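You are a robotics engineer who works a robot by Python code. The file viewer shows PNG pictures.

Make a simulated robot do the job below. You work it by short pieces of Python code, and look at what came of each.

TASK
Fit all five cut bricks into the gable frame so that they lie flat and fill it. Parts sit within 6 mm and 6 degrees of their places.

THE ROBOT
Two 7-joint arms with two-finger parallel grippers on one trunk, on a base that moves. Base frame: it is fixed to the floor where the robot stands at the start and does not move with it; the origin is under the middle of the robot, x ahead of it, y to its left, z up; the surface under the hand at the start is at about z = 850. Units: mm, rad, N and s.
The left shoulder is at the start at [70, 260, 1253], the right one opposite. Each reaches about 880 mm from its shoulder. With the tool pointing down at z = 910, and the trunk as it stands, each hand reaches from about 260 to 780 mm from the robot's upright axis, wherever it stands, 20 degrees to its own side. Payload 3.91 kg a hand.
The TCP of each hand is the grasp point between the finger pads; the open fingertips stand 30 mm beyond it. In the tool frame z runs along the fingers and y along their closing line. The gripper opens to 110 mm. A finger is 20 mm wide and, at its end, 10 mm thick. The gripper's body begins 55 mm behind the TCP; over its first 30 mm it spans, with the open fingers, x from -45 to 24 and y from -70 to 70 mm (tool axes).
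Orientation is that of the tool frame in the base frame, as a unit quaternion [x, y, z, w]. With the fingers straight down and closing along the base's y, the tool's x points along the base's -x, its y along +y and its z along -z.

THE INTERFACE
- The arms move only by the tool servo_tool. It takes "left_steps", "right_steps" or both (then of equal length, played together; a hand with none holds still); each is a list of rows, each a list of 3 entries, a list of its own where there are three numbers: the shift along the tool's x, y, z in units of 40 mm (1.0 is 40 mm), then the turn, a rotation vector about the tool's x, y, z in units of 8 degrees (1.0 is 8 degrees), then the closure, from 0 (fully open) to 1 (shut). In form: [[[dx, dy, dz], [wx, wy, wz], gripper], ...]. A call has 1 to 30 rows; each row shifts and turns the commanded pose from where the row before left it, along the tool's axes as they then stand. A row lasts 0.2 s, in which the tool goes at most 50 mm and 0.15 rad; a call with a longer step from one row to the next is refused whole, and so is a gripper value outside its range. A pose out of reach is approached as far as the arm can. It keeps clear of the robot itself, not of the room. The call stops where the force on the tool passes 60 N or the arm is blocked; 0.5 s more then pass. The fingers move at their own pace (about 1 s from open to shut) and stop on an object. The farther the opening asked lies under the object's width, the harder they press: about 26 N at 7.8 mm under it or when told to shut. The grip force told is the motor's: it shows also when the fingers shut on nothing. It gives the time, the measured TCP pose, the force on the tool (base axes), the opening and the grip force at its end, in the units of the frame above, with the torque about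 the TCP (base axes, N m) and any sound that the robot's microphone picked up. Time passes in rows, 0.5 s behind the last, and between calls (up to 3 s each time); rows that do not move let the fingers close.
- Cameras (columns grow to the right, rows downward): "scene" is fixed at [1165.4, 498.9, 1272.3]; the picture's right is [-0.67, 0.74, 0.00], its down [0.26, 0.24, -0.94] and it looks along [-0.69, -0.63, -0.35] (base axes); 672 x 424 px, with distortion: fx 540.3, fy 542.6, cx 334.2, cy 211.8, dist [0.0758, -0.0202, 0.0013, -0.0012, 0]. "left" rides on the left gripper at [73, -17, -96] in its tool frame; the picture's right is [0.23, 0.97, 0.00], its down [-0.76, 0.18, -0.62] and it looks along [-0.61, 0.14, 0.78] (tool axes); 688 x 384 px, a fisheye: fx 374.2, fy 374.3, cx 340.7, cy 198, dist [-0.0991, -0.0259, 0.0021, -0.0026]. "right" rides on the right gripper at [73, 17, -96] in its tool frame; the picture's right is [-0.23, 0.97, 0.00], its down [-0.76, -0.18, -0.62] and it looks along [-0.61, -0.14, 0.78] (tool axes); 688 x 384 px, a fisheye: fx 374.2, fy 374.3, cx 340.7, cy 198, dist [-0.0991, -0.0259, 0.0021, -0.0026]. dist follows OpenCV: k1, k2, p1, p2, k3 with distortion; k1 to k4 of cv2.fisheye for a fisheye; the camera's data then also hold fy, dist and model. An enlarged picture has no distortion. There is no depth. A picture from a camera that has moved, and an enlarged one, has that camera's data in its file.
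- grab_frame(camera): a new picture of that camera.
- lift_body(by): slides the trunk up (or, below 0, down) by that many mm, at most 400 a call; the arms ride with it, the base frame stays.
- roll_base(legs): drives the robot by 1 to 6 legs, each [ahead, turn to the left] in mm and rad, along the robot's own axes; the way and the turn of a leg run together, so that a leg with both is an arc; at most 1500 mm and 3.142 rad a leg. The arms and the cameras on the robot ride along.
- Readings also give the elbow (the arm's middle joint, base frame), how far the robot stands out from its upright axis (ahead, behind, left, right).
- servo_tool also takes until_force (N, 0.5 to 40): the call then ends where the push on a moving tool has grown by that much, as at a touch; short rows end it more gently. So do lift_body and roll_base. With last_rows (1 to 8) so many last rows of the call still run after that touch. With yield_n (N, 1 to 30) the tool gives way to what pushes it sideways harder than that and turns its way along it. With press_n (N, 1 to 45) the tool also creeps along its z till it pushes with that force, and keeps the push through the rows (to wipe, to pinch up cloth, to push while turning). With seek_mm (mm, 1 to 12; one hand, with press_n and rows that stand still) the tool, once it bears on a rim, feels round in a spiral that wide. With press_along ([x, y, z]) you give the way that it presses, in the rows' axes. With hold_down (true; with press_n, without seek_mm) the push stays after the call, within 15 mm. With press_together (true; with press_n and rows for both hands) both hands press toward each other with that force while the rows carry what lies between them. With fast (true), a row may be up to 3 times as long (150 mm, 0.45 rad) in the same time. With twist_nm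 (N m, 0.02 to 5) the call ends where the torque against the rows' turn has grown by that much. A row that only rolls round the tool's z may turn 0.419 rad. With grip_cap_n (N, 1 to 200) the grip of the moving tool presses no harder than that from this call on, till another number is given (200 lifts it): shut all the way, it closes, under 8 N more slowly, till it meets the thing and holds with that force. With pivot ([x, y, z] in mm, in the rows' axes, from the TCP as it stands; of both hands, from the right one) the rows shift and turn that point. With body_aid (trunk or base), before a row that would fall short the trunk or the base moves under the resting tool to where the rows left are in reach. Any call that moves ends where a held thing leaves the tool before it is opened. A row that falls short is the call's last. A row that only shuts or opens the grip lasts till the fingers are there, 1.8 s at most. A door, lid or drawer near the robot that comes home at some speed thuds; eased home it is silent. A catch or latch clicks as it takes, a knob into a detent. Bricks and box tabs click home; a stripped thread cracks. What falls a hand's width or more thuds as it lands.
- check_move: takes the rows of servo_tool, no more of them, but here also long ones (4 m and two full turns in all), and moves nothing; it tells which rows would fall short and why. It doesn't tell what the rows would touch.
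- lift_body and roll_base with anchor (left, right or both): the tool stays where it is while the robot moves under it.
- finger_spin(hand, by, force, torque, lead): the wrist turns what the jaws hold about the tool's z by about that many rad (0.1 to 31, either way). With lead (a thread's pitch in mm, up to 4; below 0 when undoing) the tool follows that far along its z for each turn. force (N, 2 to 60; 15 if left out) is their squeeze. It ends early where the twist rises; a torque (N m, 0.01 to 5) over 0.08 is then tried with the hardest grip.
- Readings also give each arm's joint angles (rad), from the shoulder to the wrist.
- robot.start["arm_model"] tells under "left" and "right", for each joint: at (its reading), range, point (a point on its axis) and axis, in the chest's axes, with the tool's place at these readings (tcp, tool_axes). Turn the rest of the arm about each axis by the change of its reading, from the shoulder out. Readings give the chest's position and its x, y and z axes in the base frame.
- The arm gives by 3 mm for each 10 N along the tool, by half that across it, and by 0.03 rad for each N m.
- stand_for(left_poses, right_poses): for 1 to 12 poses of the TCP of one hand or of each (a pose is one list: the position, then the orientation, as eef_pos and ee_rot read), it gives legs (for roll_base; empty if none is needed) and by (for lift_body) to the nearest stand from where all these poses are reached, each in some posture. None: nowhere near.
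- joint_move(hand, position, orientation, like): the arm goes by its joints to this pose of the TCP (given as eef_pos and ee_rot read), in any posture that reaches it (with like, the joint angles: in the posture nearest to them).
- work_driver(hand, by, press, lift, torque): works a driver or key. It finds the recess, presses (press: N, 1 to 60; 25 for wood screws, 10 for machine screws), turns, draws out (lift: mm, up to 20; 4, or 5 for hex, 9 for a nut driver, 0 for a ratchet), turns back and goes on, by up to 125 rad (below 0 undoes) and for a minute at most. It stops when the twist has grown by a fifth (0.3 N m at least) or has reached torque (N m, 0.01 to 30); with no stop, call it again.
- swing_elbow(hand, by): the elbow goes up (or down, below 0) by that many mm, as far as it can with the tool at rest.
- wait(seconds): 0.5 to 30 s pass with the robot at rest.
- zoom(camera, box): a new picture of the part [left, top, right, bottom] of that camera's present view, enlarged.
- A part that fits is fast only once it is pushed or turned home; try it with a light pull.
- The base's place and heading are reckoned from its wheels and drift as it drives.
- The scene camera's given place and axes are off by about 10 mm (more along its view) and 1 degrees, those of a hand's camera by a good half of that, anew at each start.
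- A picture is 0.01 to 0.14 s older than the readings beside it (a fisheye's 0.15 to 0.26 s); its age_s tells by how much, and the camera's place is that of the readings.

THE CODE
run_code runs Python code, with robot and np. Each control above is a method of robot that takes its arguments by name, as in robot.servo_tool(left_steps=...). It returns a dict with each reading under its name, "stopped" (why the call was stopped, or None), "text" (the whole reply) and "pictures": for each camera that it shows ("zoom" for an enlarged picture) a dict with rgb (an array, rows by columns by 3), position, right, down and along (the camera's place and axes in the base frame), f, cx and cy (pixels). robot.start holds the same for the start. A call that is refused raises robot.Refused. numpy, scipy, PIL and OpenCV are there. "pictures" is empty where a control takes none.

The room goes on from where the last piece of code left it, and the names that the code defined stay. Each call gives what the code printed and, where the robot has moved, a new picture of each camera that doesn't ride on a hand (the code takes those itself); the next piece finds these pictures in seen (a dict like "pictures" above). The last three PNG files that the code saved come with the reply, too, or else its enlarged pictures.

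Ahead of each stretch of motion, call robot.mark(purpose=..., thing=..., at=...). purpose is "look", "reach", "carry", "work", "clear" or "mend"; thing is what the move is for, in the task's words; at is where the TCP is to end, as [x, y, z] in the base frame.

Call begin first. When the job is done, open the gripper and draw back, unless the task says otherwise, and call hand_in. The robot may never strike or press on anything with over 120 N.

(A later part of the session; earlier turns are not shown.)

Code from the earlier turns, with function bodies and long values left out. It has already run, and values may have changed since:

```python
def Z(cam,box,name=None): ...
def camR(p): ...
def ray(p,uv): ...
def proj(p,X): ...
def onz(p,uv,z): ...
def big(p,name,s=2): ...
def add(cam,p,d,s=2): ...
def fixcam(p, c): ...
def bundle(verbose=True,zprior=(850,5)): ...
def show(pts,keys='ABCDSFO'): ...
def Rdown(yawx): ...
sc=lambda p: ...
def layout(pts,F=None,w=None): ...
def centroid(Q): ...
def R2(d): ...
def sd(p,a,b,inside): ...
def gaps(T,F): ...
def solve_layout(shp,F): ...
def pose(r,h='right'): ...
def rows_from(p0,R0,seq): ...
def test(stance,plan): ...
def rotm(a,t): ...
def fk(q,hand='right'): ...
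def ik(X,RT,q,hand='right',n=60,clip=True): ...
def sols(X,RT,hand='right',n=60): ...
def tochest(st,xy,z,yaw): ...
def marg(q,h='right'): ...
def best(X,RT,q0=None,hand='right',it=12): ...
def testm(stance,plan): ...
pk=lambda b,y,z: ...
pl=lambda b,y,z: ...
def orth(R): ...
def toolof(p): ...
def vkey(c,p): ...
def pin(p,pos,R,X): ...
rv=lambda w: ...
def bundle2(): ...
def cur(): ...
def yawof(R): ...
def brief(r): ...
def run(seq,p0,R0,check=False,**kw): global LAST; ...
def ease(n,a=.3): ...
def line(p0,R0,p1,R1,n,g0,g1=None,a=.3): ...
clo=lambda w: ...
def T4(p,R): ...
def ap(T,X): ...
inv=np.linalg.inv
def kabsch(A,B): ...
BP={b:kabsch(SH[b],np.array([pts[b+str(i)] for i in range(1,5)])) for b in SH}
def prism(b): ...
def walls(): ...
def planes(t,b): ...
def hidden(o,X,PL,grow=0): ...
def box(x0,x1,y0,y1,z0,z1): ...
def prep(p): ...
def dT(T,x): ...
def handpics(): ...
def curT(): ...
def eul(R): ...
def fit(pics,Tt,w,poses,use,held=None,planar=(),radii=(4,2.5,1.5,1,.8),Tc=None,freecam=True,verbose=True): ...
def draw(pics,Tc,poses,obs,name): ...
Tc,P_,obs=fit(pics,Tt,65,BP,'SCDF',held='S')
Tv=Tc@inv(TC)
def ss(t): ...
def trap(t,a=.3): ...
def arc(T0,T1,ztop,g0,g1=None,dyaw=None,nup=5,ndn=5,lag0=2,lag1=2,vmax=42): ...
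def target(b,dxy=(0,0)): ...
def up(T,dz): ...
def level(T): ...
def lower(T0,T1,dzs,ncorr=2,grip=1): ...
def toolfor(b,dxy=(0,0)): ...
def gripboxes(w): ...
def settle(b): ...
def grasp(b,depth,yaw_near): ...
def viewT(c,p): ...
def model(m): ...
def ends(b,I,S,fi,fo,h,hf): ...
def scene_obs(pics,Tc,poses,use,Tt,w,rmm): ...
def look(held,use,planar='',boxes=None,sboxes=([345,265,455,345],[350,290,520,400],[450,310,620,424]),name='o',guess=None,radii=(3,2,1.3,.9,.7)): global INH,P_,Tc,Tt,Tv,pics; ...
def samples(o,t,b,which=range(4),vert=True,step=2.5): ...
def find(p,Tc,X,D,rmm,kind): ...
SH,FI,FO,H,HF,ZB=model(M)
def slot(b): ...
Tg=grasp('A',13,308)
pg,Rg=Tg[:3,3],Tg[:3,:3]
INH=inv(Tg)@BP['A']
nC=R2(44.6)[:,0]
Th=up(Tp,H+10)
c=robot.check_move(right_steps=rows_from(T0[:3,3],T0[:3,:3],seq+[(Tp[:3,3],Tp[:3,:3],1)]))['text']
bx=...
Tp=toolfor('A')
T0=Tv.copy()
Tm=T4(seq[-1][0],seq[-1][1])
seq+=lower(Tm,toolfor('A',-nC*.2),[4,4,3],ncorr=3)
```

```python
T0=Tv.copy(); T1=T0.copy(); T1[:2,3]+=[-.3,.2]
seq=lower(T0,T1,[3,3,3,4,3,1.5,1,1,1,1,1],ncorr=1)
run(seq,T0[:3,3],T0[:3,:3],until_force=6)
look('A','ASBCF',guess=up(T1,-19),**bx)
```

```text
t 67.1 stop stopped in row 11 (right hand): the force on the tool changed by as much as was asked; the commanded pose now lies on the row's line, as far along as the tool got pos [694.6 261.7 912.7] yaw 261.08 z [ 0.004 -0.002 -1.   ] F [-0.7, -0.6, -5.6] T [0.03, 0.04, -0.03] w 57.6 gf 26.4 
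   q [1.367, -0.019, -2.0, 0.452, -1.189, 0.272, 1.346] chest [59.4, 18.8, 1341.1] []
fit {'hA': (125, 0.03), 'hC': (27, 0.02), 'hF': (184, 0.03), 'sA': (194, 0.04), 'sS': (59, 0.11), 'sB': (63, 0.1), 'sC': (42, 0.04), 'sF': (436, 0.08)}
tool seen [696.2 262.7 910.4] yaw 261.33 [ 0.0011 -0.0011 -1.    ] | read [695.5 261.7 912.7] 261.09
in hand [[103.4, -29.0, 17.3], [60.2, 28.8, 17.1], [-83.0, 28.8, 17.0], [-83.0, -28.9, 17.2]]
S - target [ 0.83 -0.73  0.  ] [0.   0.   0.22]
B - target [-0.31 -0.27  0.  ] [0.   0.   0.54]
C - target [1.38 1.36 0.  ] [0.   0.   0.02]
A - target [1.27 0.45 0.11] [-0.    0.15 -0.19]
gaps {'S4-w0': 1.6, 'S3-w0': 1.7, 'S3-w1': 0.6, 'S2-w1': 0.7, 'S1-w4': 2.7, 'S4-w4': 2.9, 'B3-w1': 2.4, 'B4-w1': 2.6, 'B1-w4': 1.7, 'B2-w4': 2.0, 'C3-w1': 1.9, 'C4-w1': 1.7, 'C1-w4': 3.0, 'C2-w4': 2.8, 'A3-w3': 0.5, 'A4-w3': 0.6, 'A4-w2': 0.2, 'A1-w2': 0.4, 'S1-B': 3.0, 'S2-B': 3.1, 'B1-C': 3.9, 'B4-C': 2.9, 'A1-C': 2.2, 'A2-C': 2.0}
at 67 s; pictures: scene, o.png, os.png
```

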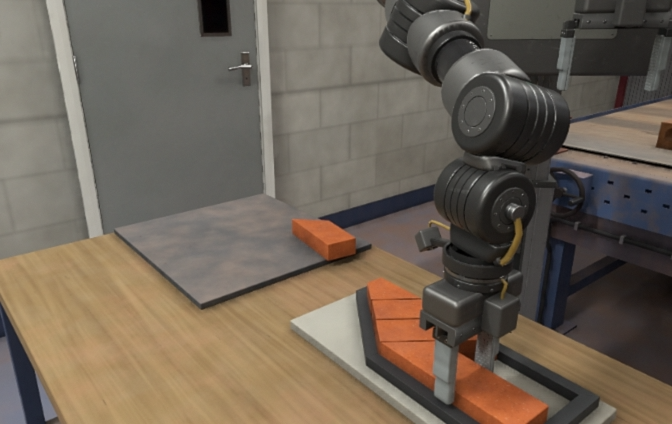

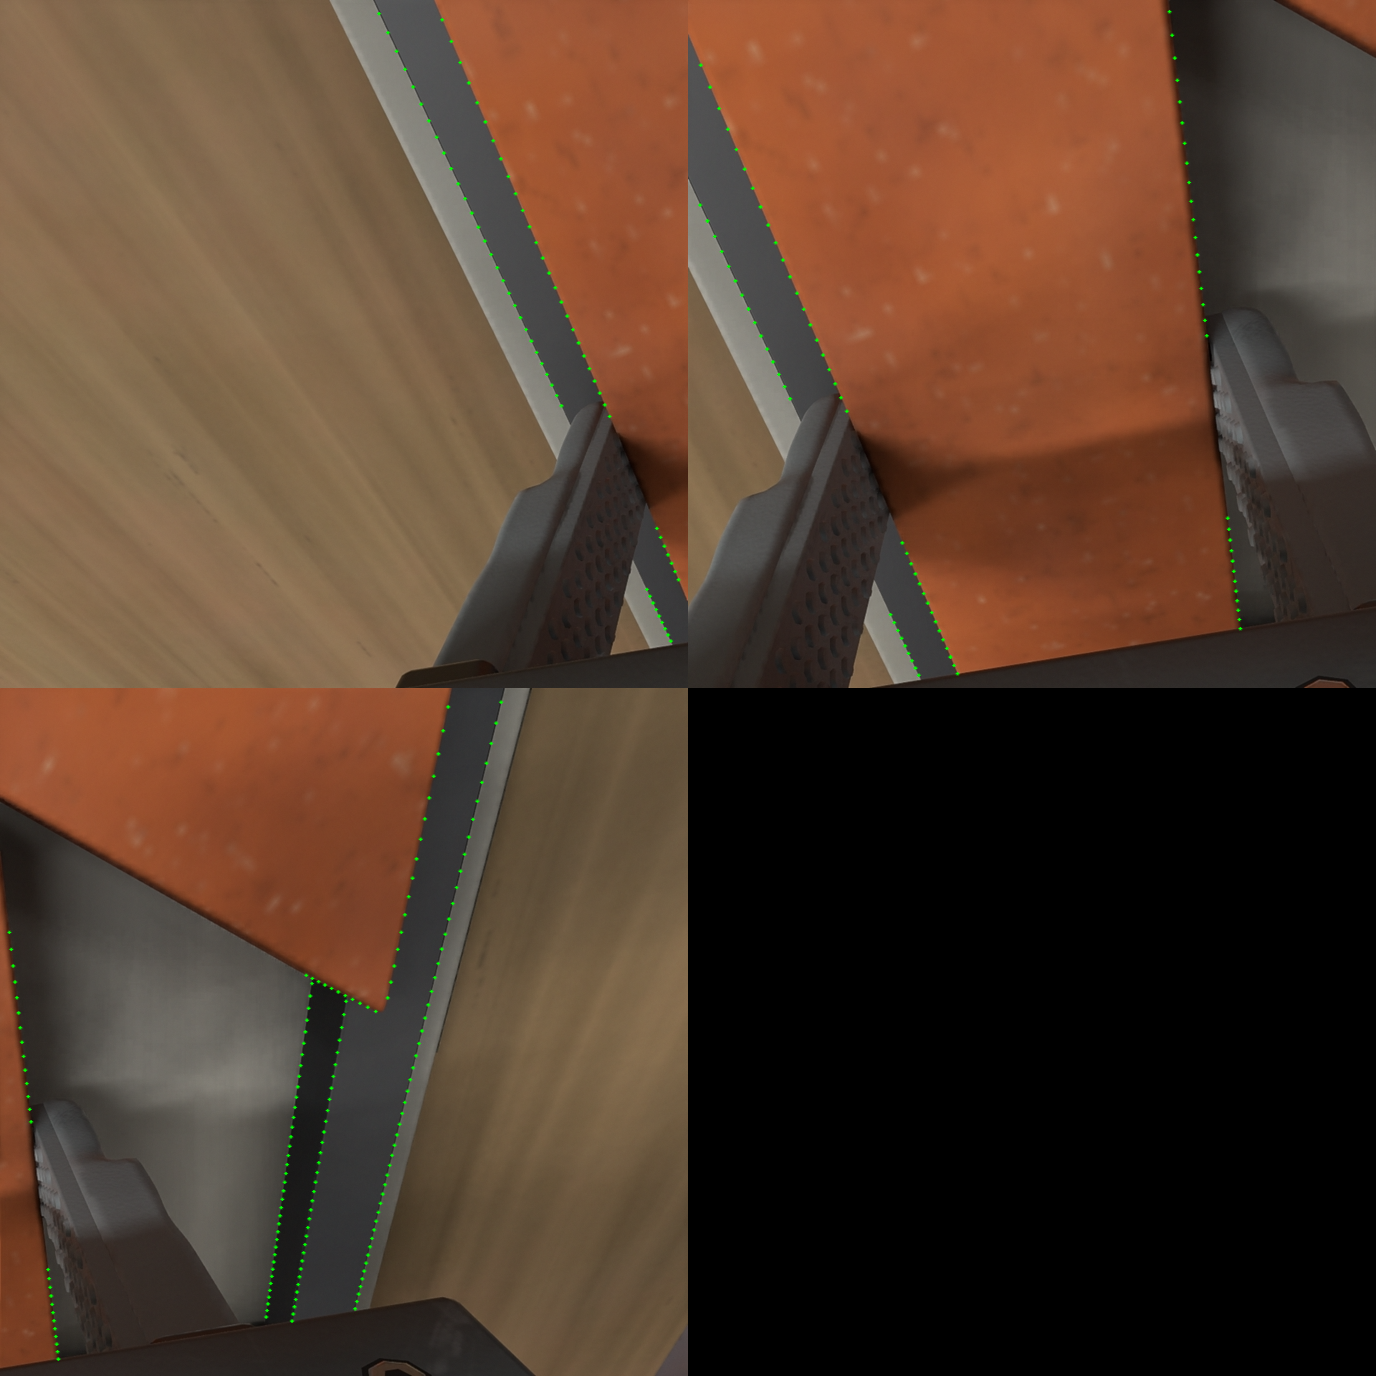

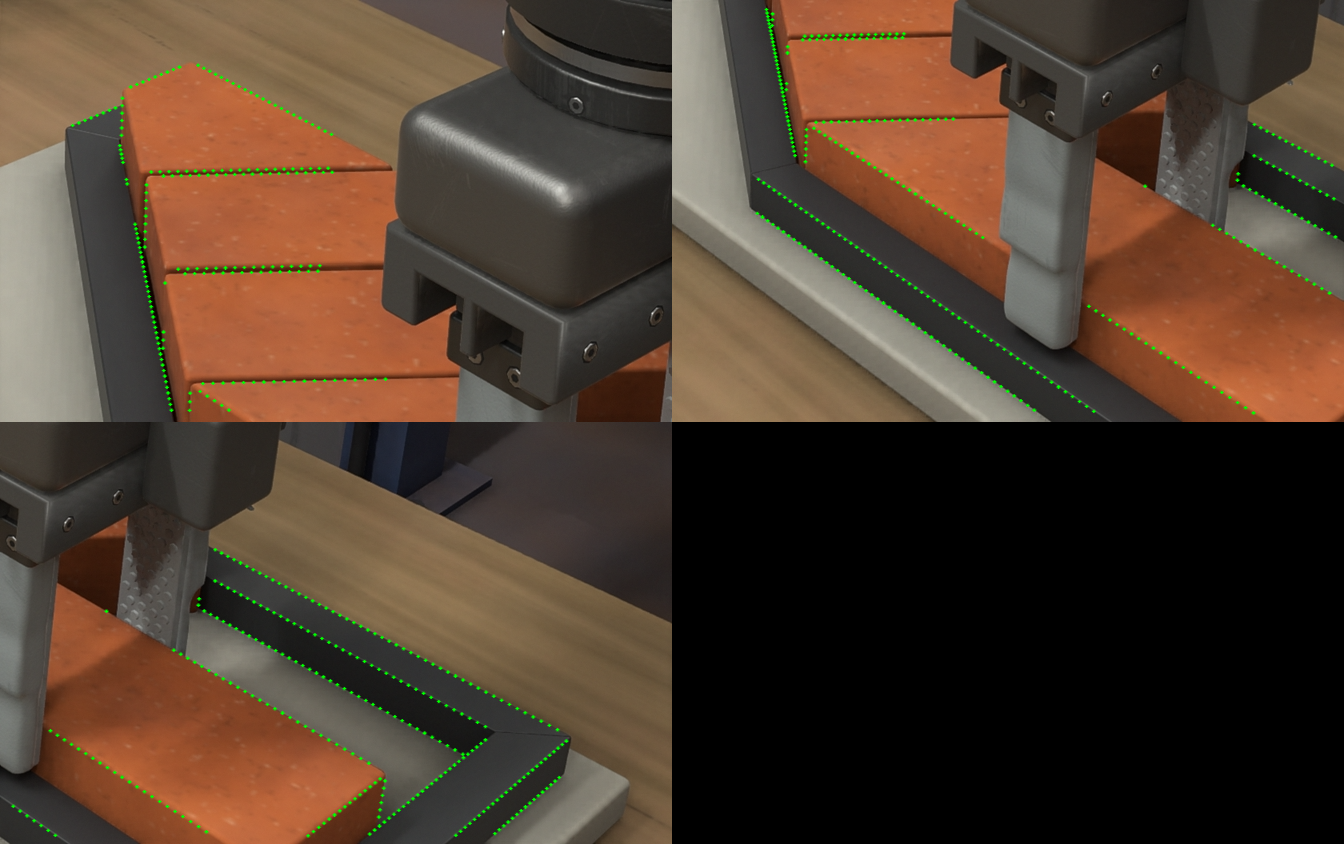

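```python
settle('A'); T0=Tv.copy()
Tg=grasp('D',7,252); print(Tg[:3,3],yawof(Tg[:3,:3]))
Th=up(Tg,30)
seq=arc(T0,Th,955,clo(70),clo(78),lag0=3,lag1=1)
c=robot.check_move(right_steps=rows_from(T0[:3,3],T0[:3,:3],seq+[(Tg[:3,3],Tg[:3,:3],.4),(up(Tg,50)[:3,3],Tg[:3,:3],.4)]))['text']; print(len(seq),c); assert 'every row' in c
robot.mark(purpose='clear',thing='largest cut brick',at=up(T0,30)[:3,3].tolist())
run([(T0[:3,3],T0[:3,:3],clo(70))],T0[:3,3],T0[:3,:3])
robot.mark(purpose='reach',thing='last cut brick',at=Tg[:3,3].tolist())
run(seq,T0[:3,3],T0[:3,:3])
bd=dict(boxes=([215,0,465,255],[250,150,450,260]),sboxes=([275,205,385,275],[345,265,475,350],[350,310,520,424],[450,310,620,424]))
look(None,'DASBCF',planar='SBCA',guess=Th,radii=(5,3,2,1.3,.9),**bd)
print(ap(inv(Tv)@BP['D'],SH['D']).round(1))
```

```text
[ 492.03788437 -141.14089864  914.17381999] 252.5254532569107
20 every row is in reach
t 68.1 stop None pos [694.8 261.9 912.6] yaw 261.08 z [ 0.004 -0.002 -1.   ] F [-0.6, 0.0, 0.2] T [0.02, 0.01, 0.0] w 69.7 gf 0.0 
   q [1.365, -0.028, -2.011, 0.436, -1.187, 0.286, 1.342] chest [58.5, 17.1, 1340.8] ['left_mean force: [0.05, 0.22, 0.29]', 'right_mean force: [-0.47, -0.11, -1.03]']
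t 72.5 stop None pos [ 487.6 -142.   945. ] yaw 252.27 z [ 0.004 -0.002 -1.   ] F [0.2, -0.6, 0.6] T [0.01, -0.01, 0.02] w 78.7 gf 0.0 
   q [1.337, 1.189, -2.0, 2.464, -1.204, -0.553, 2.122] chest [58.8, 16.8, 1341.0] []
fit {'hD': (208, 0.03), 'sD': (229, 0.12), 'sA': (289, 0.07), 'sS': (72, 0.12), 'sB': (159, 0.11), 'sC': (267, 0.03), 'sF': (434, 0.08)}
tool seen [ 489.3 -140.5  944.3] yaw 252.44 [ 0.0028 -0.0005 -1.    ] | read [ 487.9 -141.6  945.2] 252.22
S - target [ 0.74 -0.76  0.  ] [0.   0.   0.33]
B - target [-0.48 -0.25  0.  ] [0.   0.   0.47]
C - target [1.27 1.31 0.  ] [ 0.  0. -0.]
A - target [1.2  0.48 0.  ] [ 0.    0.   -0.19]
gaps {'S4-w0': 1.5, 'S3-w0': 1.7, 'S3-w1': 0.6, 'S2-w1': 0.8, 'S1-w4': 2.5, 'S4-w4': 2.9, 'B3-w1': 2.5, 'B4-w1': 2.7, 'B1-w4': 1.6, 'B2-w4': 1.9, 'C3-w1': 1.9, 'C4-w1': 1.8, 'C1-w4': 2.9, 'C2-w4': 2.7, 'A3-w3': 0.5, 'A4-w3': 0.5, 'A4-w2': 0.2, 'A1-w2': 0.4, 'S1-B': 3.1, 'S2-B': 3.0, 'B1-C': 3.8, 'B4-C': 2.9, 'A1-C': 2.4, 'A2-C': 2.2}
[[ 80.5 -31.6  53.2]
 [ 37.4  26.2  53. ]
 [-60.6  26.4  53.1]
 [-60.7 -31.4  53.2]]
at 73 s; pictures: scene, o.png, os.png
```

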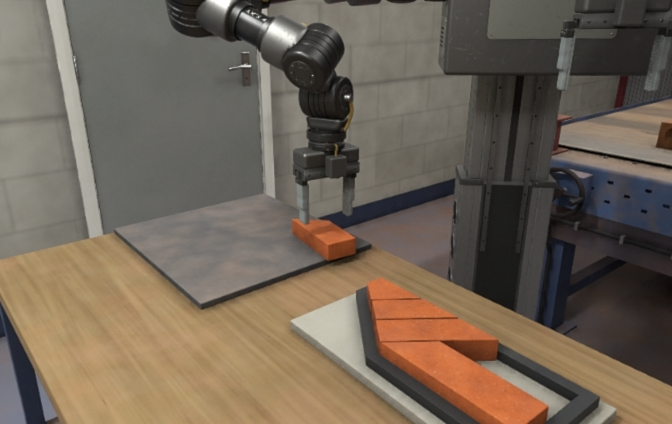

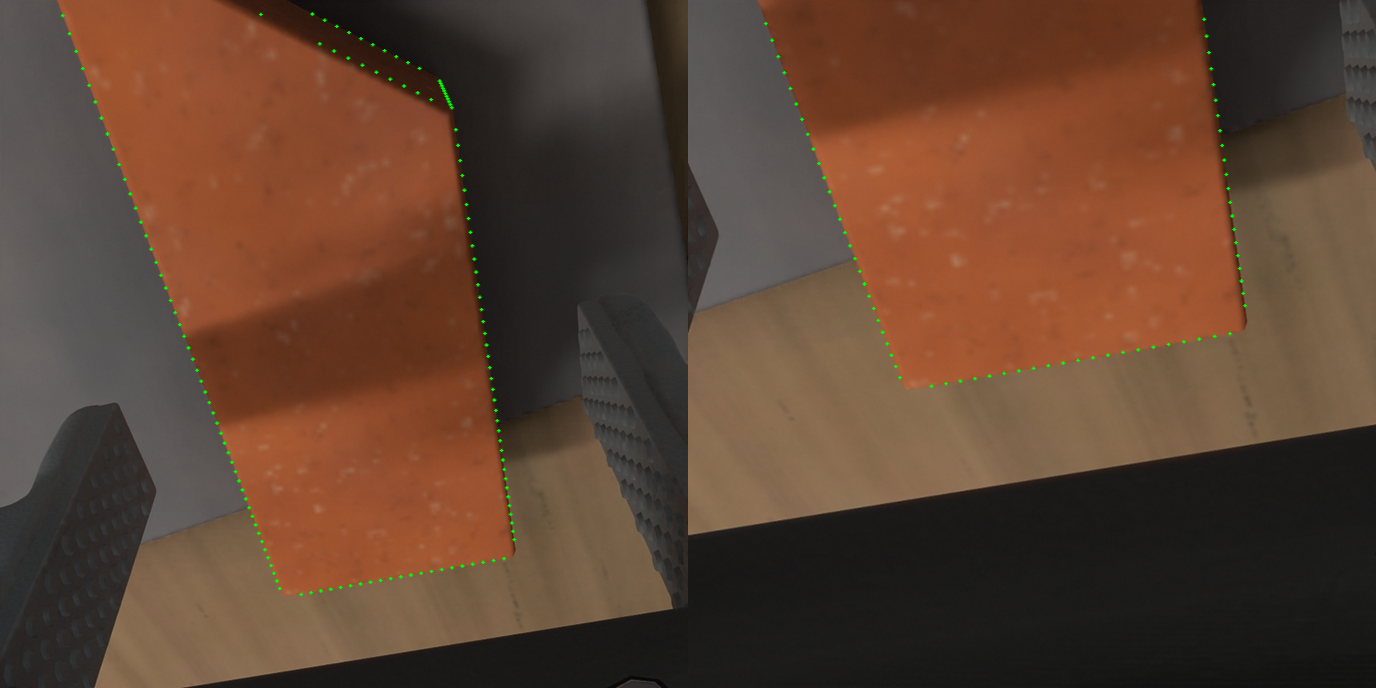

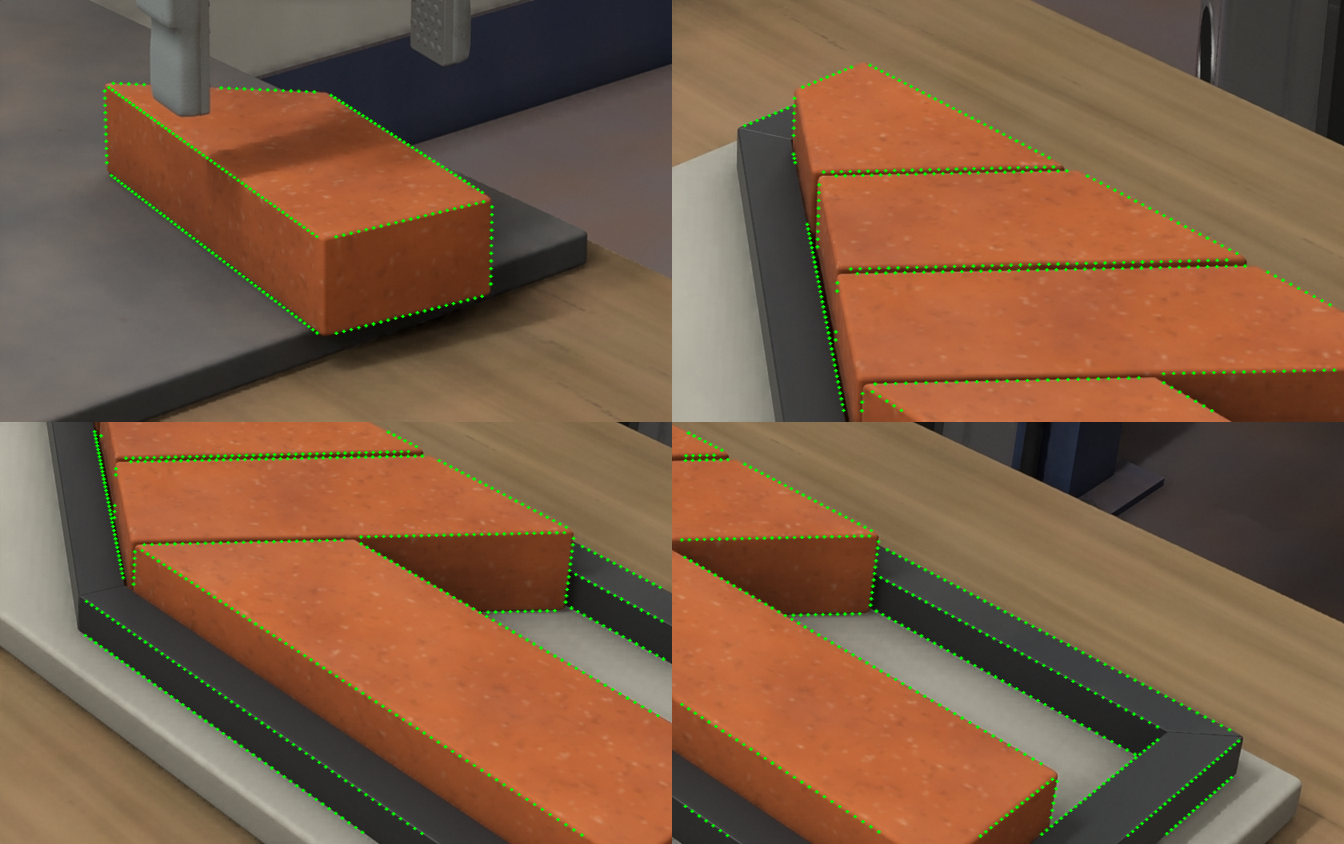

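```python
Tg=grasp('D',7.6,252); T0=Tv.copy(); pg,Rg=Tg[:3,3],Tg[:3,:3]
run(line(T0[:3,3],T0[:3,:3],pg,Rg,4,clo(78))+[(pg,Rg,clo(78)),(pg,Rg,1)],T0[:3,3],T0[:3,:3])
INH=inv(Tg)@BP['D']
look('D','DF',guess=Tg,**bd)
print('D moved',(P_['D'][:3,3]-BP['D'][:3,3]).round(1),eul(P_['D'][:3,:3]@BP['D'][:3,:3].T),'COM in hand',INH[:3,3])
big(Z('scene',[275,205,385,275]),'s')
```

```text
t 74.8 stop None pos [ 492.  -141.5  913.5] yaw 252.27 z [ 0.004 -0.002 -1.   ] F [-0.2, -0.3, 1.0] T [-0.33, 0.01, 0.06] w 57.8 gf 26.1 
   q [1.265, 1.173, -2.037, 2.363, -1.08, -0.604, 1.995] chest [57.8, 18.0, 1341.3] ['left_mean force: [0.12, 0.11, 0.03]', 'right_mean force: [-0.09, -0.21, 0.26]']
fit {'hD': (124, 0.02), 'sD': (197, 0.06), 'sF': (439, 0.08)}
tool seen [ 492.  -141.4  911.9] yaw 252.50 [ 0.0021 -0.0016 -1.    ] | read [ 492.1 -141.5  913.6] 252.23
in hand [[81.1, -29.0, 21.2], [38.0, 28.8, 20.8], [-60.0, 29.0, 21.0], [-60.1, -28.8, 21.3]]
S - target [ 0.74 -0.76  0.  ] [0.   0.   0.33]
B - target [-0.48 -0.25  0.  ] [0.   0.   0.47]
C - target [1.27 1.31 0.  ] [ 0.  0. -0.]
A - target [1.2  0.48 0.  ] [ 0.    0.   -0.19]
gaps {'S4-w0': 1.5, 'S3-w0': 1.7, 'S3-w1': 0.6, 'S2-w1': 0.8, 'S1-w4': 2.5, 'S4-w4': 2.9, 'B3-w1': 2.5, 'B4-w1': 2.7, 'B1-w4': 1.6, 'B2-w4': 1.9, 'C3-w1': 1.9, 'C4-w1': 1.8, 'C1-w4': 2.9, 'C2-w4': 2.7, 'A3-w3': 0.5, 'A4-w3': 0.5, 'A4-w2': 0.2, 'A1-w2': 0.4, 'S1-B': 3.1, 'S2-B': 3.0, 'B1-C': 3.8, 'B4-C': 2.9, 'A1-C': 2.4, 'A2-C': 2.2}
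D moved [-0.1 -0.6 -0.3] [-0.05  0.23  0.09] COM in hand [ 0.38246979 -1.76459127 21.07368641]
at 75 s; pictures: scene, o.png, os.png, s.png
```

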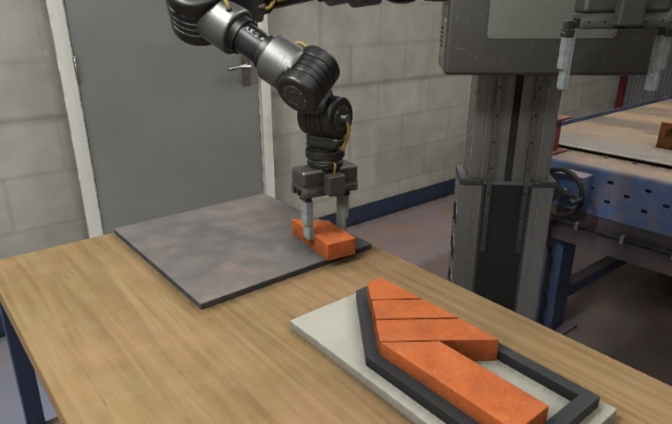

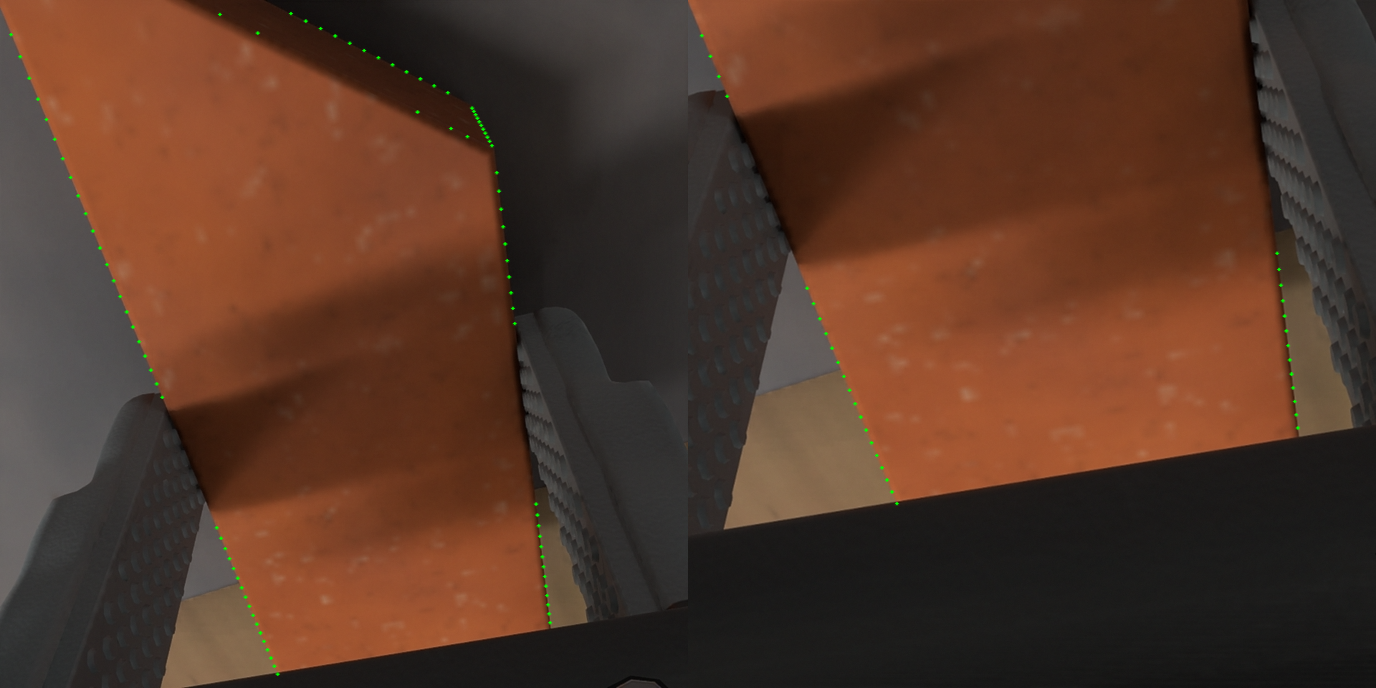

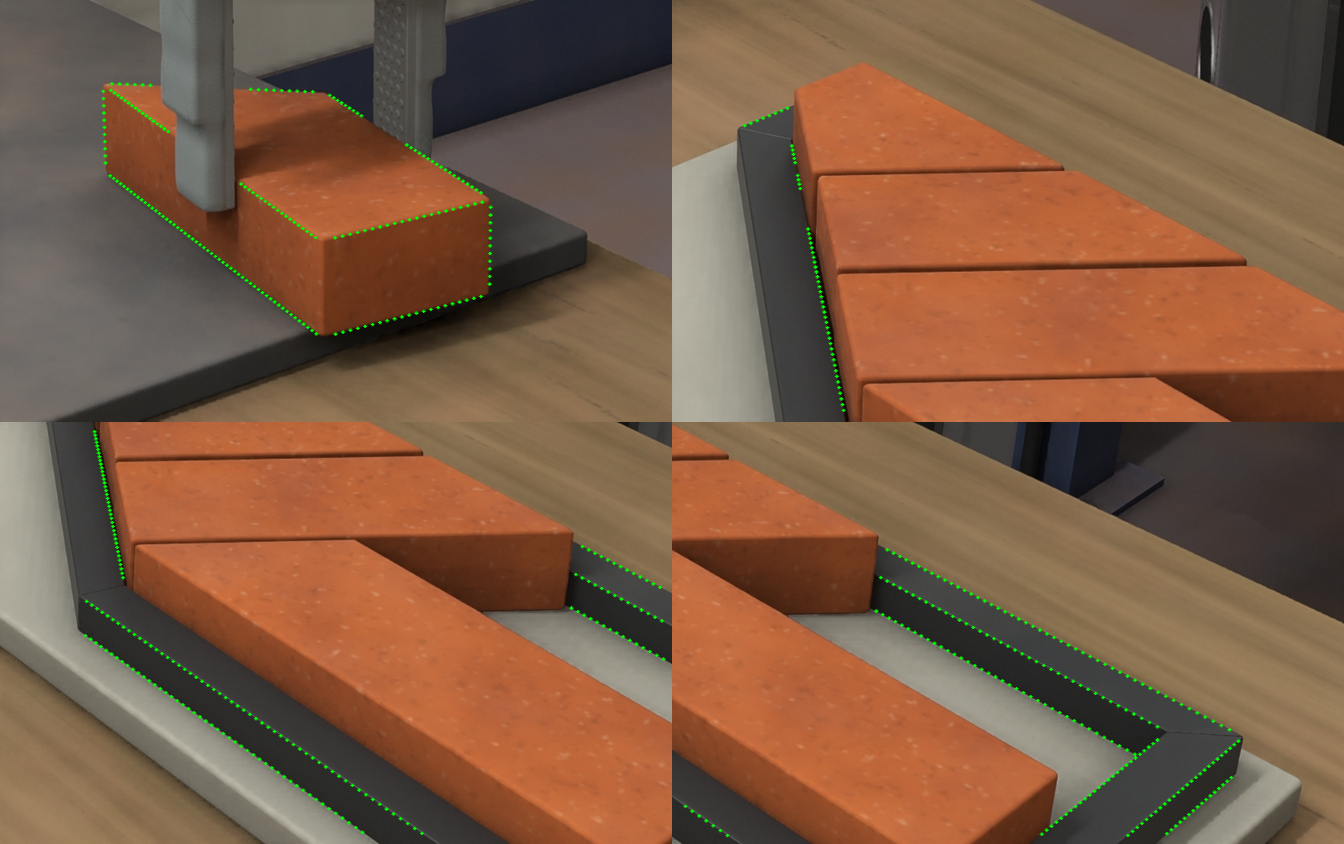

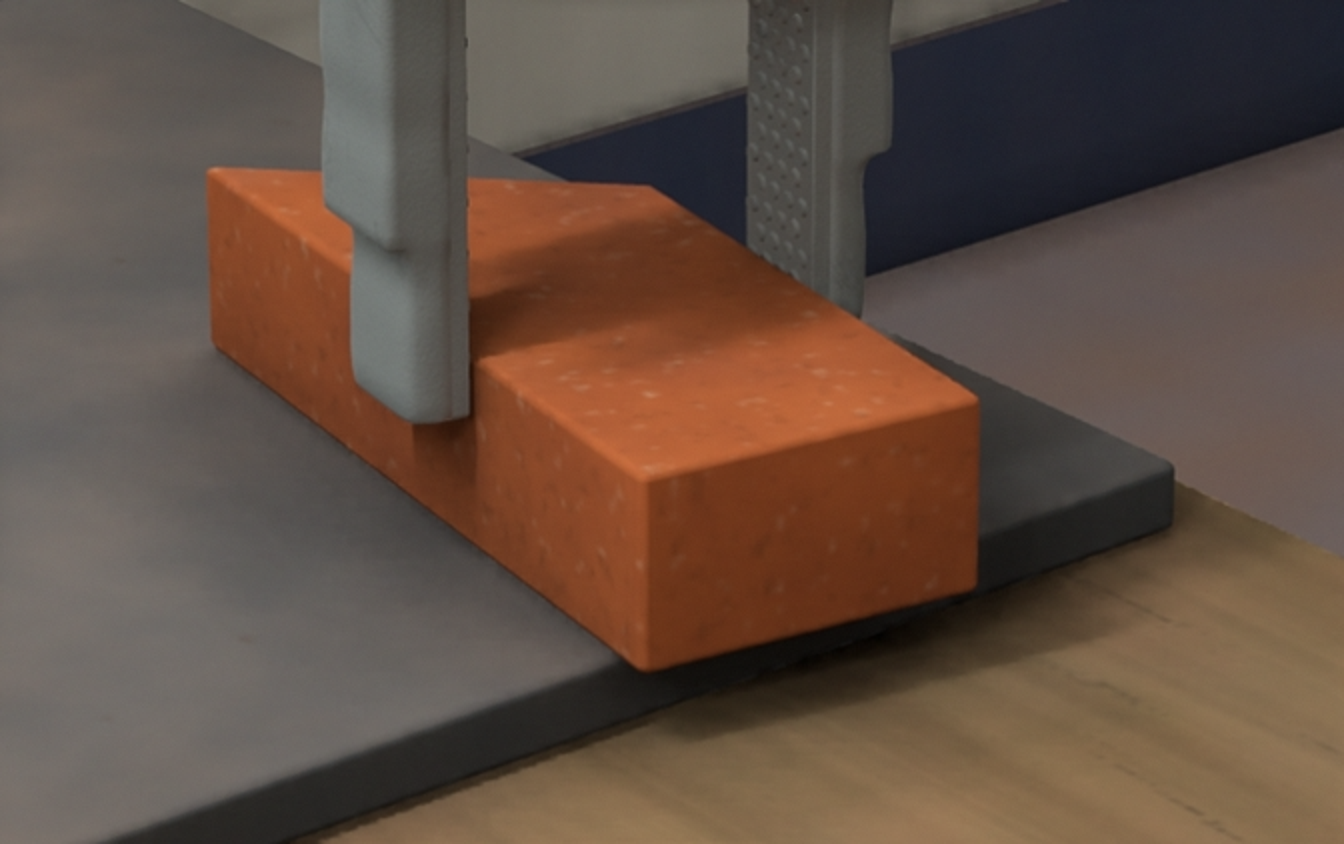

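```python
slot('D')
Tp=toolfor('D'); print(Tp[:3,3],yawof(Tp[:3,:3]))
T0=Tv.copy(); Th=up(Tp,H+10)
seq=arc(T0,Th,966,1,nup=7,lag0=1,lag1=2,vmax=38)
for p,_,_ in seq[:8]: print(p.round())
c=robot.check_move(right_steps=rows_from(T0[:3,3],T0[:3,:3],seq+[(Tp[:3,3],Tp[:3,:3],1)]))['text']; print(len(seq),c); assert 'every row' in c
robot.mark(purpose='carry',thing='last cut brick',at=up(Tp,11)[:3,3].tolist())
run(seq,T0[:3,3],T0[:3,:3])
bx=dict(boxes=([90,20,290,260],[215,0,465,255],[400,10,600,220]),sboxes=([345,265,475,350],[410,290,580,400],[450,310,620,424],[350,310,520,424]))
look('D','DASBCF',**bx)
```

```text
slot D [1.62 0.13 0.19] {'D2-w4': 3.4, 'D3-w4': 3.3, 'D3-w3': 1.7, 'D4-w3': 1.7, 'D1-C': 1.8, 'D2-C': 1.4, 'D1-A': 1.7, 'D4-A': 2.0}
[640.68484951 293.18539772 914.2254856 ] 261.3663722520737
[ 492. -141.  915.]
[ 493. -138.  923.]
[ 496. -129.  933.]
[ 502. -113.  945.]
[509. -90. 955.]
[519. -62. 963.]
[531. -28. 966.]
[543.   7. 966.]
21 every row is in reach
t 79.3 stop None pos [640.1 291.4 956.4] yaw 261.40 z [ 0.001 -0.004 -1.   ] F [0.6, -0.4, -4.2] T [-0.01, 0.0, -0.02] w 57.8 gf 25.0 
   q [1.492, 0.023, -2.011, 0.857, -1.182, 0.22, 1.665] chest [59.2, 19.3, 1344.3] []
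fit {'hD': (162, 0.11), 'hA': (56, 0.11), 'hC': (15, 0.15), 'hF': (114, 0.06), 'sD': (544, 0.14), 'sA': (387, 0.09), 'sS': (86, 0.09), 'sB': (165, 0.09), 'sC': (141, 0.02), 'sF': (325, 0.07)}
tool seen [642.  293.5 955.7] yaw 261.25 [ 0.0056 -0.0039 -1.    ] | read [640.5 291.9 956. ] 261.42
in hand [[80.8, -29.3, 22.1], [37.8, 28.6, 21.3], [-60.2, 29.0, 21.3], [-60.4, -28.7, 22.1]]
S - target [ 0.74 -0.76  0.  ] [0.   0.   0.33]
B - target [-0.48 -0.25  0.  ] [0.   0.   0.47]
C - target [1.27 1.31 0.  ] [ 0.  0. -0.]
D - target [ 1.65  0.44 40.88] [-0.1   0.5   0.03]
A - target [1.2  0.48 0.  ] [ 0.    0.   -0.19]
gaps {'S4-w0': 1.5, 'S3-w0': 1.7, 'S3-w1': 0.6, 'S2-w1': 0.8, 'S1-w4': 2.5, 'S4-w4': 2.9, 'B3-w1': 2.5, 'B4-w1': 2.7, 'B1-w4': 1.6, 'B2-w4': 1.9, 'C3-w1': 1.9, 'C4-w1': 1.8, 'C1-w4': 2.9, 'C2-w4': 2.7, 'D2-w4': 4.8, 'D3-w4': 4.6, 'D3-w3': 1.2, 'D4-w3': 1.0, 'A3-w3': 0.5, 'A4-w3': 0.5, 'A4-w2': 0.2, 'A1-w2': 0.4, 'S1-B': 3.1, 'S2-B': 3.0, 'B1-C': 3.8, 'B4-C': 2.9, 'D1-C': 3.1, 'D2-C': 2.7, 'A1-C': 2.4, 'A2-C': 2.2, 'D1-A': 0.3, 'D4-A': 0.7}
at 79 s; pictures: scene, o.png, os.png
```

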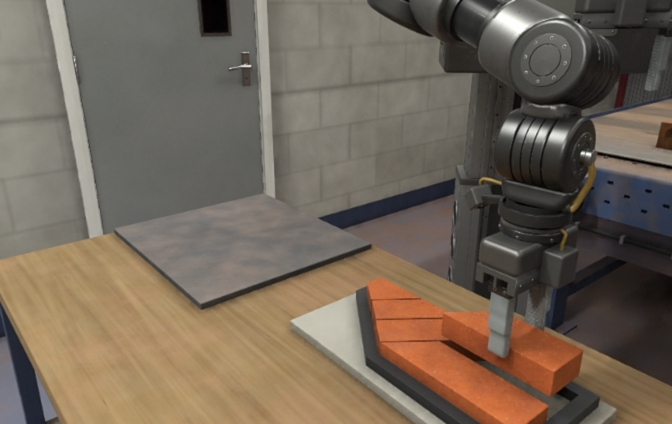

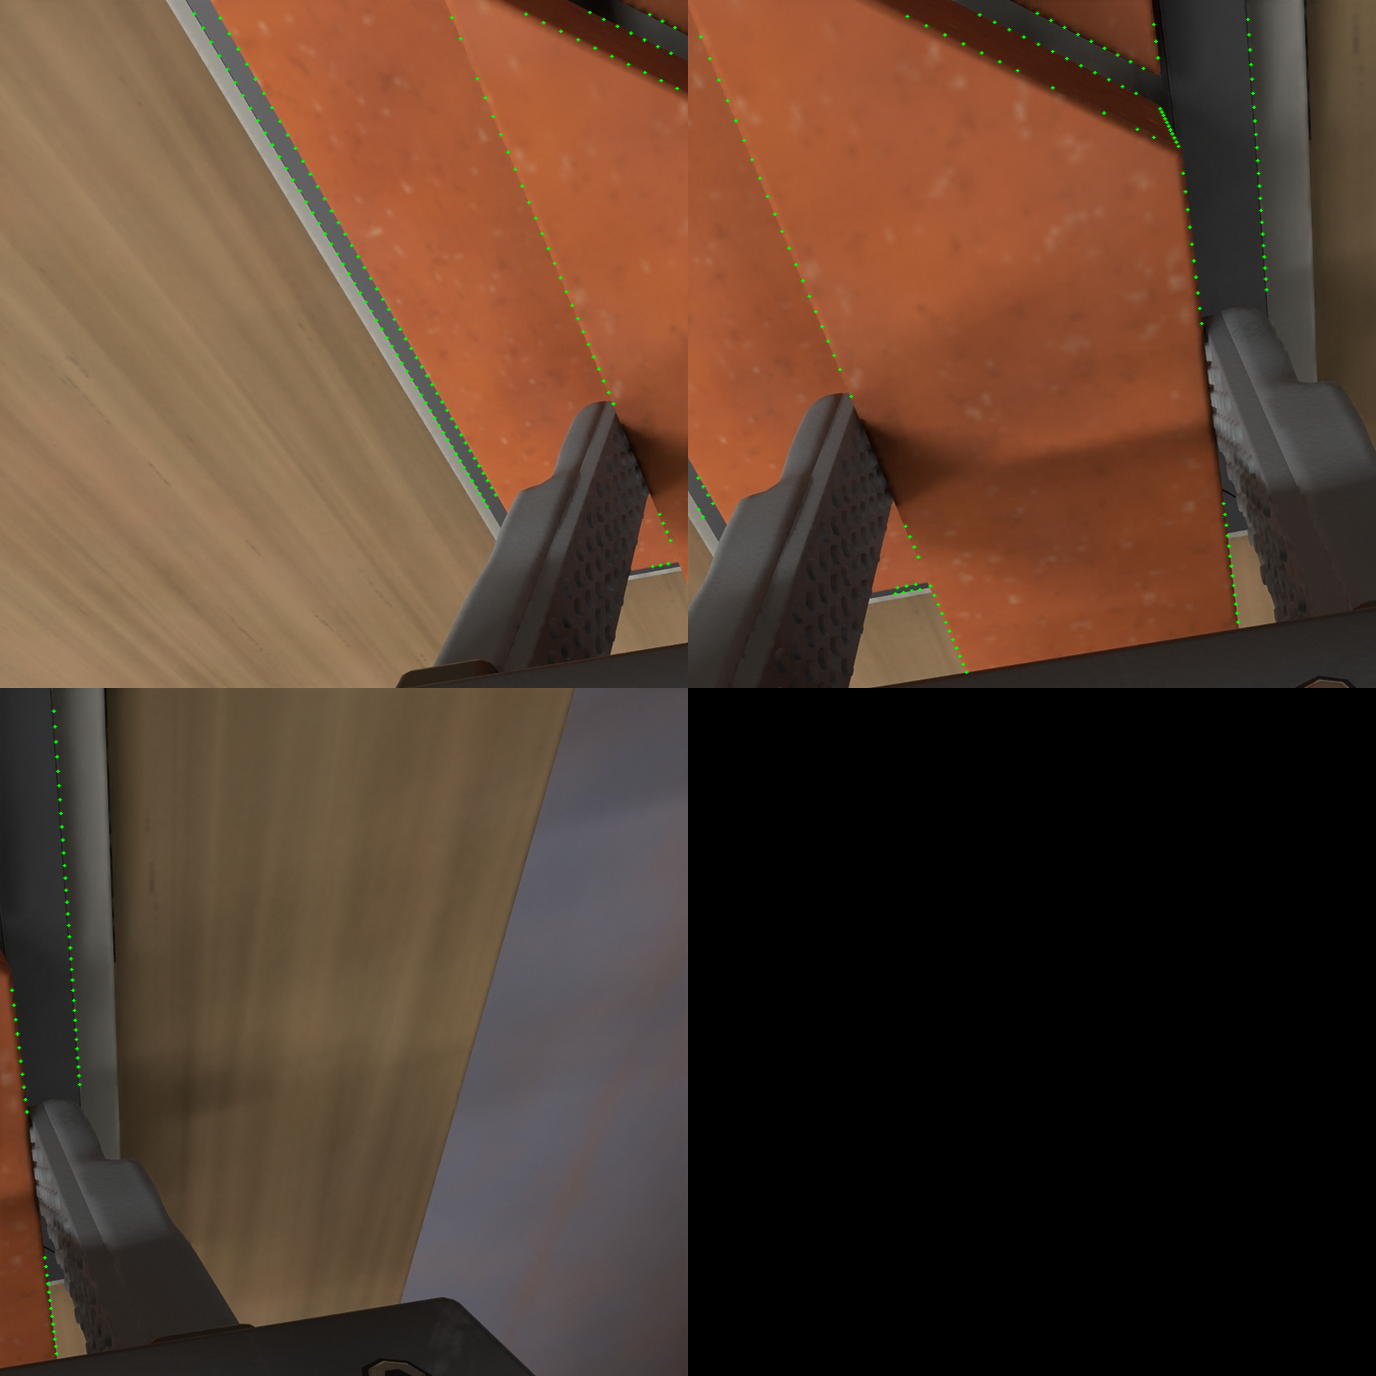

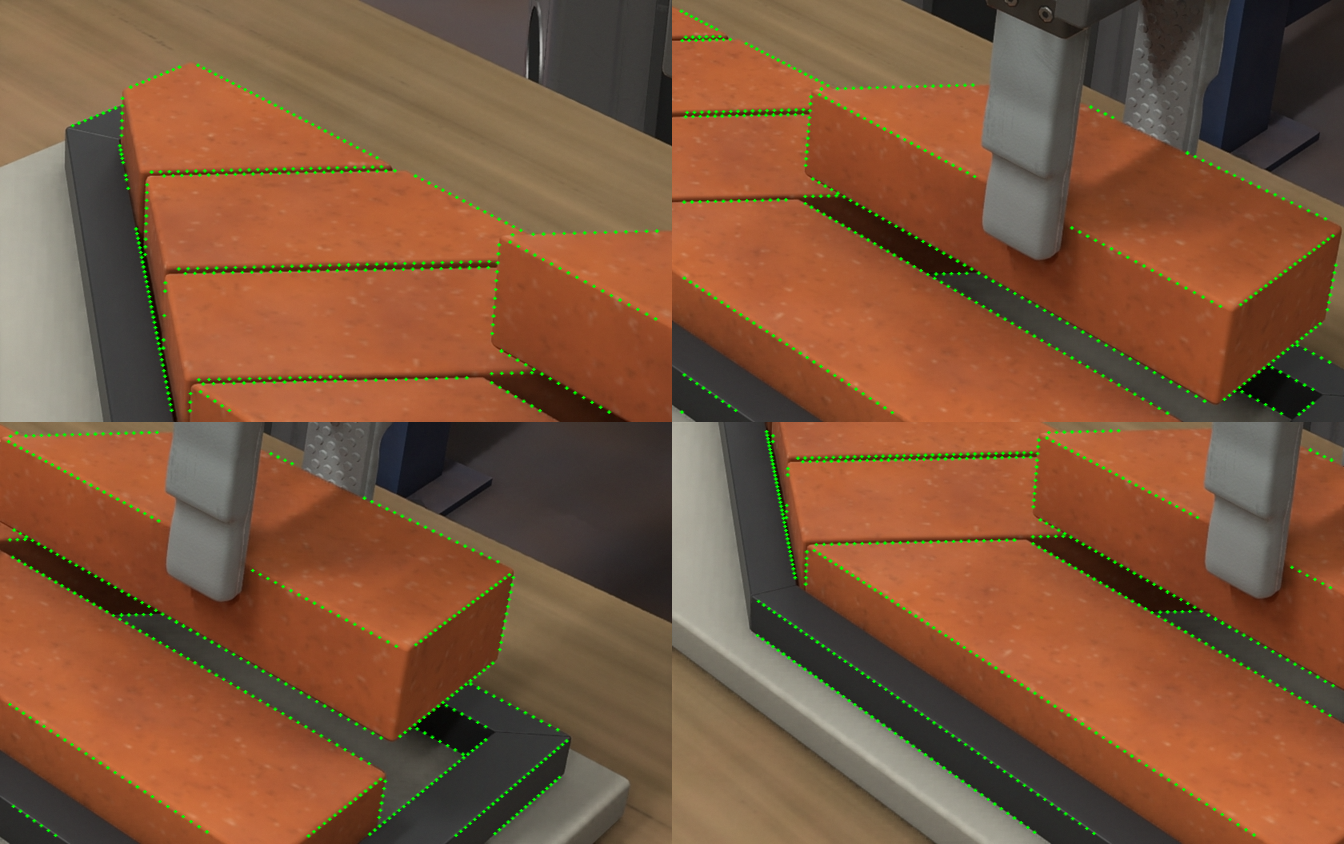

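```python
eu=R2(81.4)[:,0]; ev=np.array([eu[1],-eu[0]])
T0=Tv.copy()
seq=lower(T0,toolfor('D',eu*.9-ev*.5),[3,3,4,4],ncorr=2)
Tm=T4(seq[-1][0],seq[-1][1]); seq+=lower(Tm,toolfor('D',-eu*.2),[4,3,2],ncorr=2)
run(seq,T0[:3,3],T0[:3,:3],until_force=3.5)
look('D','DASBCF',guess=T4(seq[-1][0],seq[-1][1]),**bx)
```

```text
t 81.0 stop None pos [640.6 292.1 932.1] yaw 261.49 z [-0.005  0.003 -1.   ] F [-0.1, -0.1, -4.2] T [0.01, 0.01, 0.04] w 57.8 gf 25.9 
   q [1.449, 0.005, -2.023, 0.801, -1.148, 0.223, 1.641] chest [59.4, 19.0, 1344.3] []
fit {'hD': (143, 0.24), 'hA': (59, 0.08), 'hC': (22, 0.47), 'hF': (106, 0.06), 'sD': (333, 0.06), 'sA': (387, 0.05), 'sS': (85, 0.1), 'sB': (215, 0.09), 'sC': (174, 0.02), 'sF': (294, 0.08)}
tool seen [640.2 293.9 933.9] yaw 261.33 [-0.0023 -0.0017 -1.    ] | read [640.6 292.6 932.2] 261.39
in hand [[80.7, -29.9, 23.5], [38.0, 28.2, 22.7], [-60.0, 29.0, 22.4], [-60.5, -28.7, 23.1]]
S - target [ 0.74 -0.76  0.  ] [0.   0.   0.33]
B - target [-0.48 -0.25  0.  ] [0.   0.   0.47]
C - target [1.27 1.31 0.  ] [ 0.  0. -0.]
D - target [-0.05  0.84 17.82] [0.15 0.78 0.32]
A - target [1.2  0.48 0.  ] [ 0.    0.   -0.19]
gaps {'S4-w0': 1.5, 'S3-w0': 1.7, 'S3-w1': 0.6, 'S2-w1': 0.8, 'S1-w4': 2.5, 'S4-w4': 2.9, 'B3-w1': 2.5, 'B4-w1': 2.7, 'B1-w4': 1.6, 'B2-w4': 1.9, 'C3-w1': 1.9, 'C4-w1': 1.8, 'C1-w4': 2.9, 'C2-w4': 2.7, 'D2-w4': 3.1, 'D3-w4': 2.4, 'D3-w3': 1.1, 'D4-w3': 0.7, 'A3-w3': 0.5, 'A4-w3': 0.5, 'A4-w2': 0.2, 'A1-w2': 0.4, 'S1-B': 3.1, 'S2-B': 3.0, 'B1-C': 3.8, 'B4-C': 2.9, 'D1-C': 2.6, 'D2-C': 1.8, 'A1-C': 2.4, 'A2-C': 2.2, 'D1-A': 1.8, 'D4-A': 2.9}
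at 81 s; pictures: scene, o.png, os.png
```

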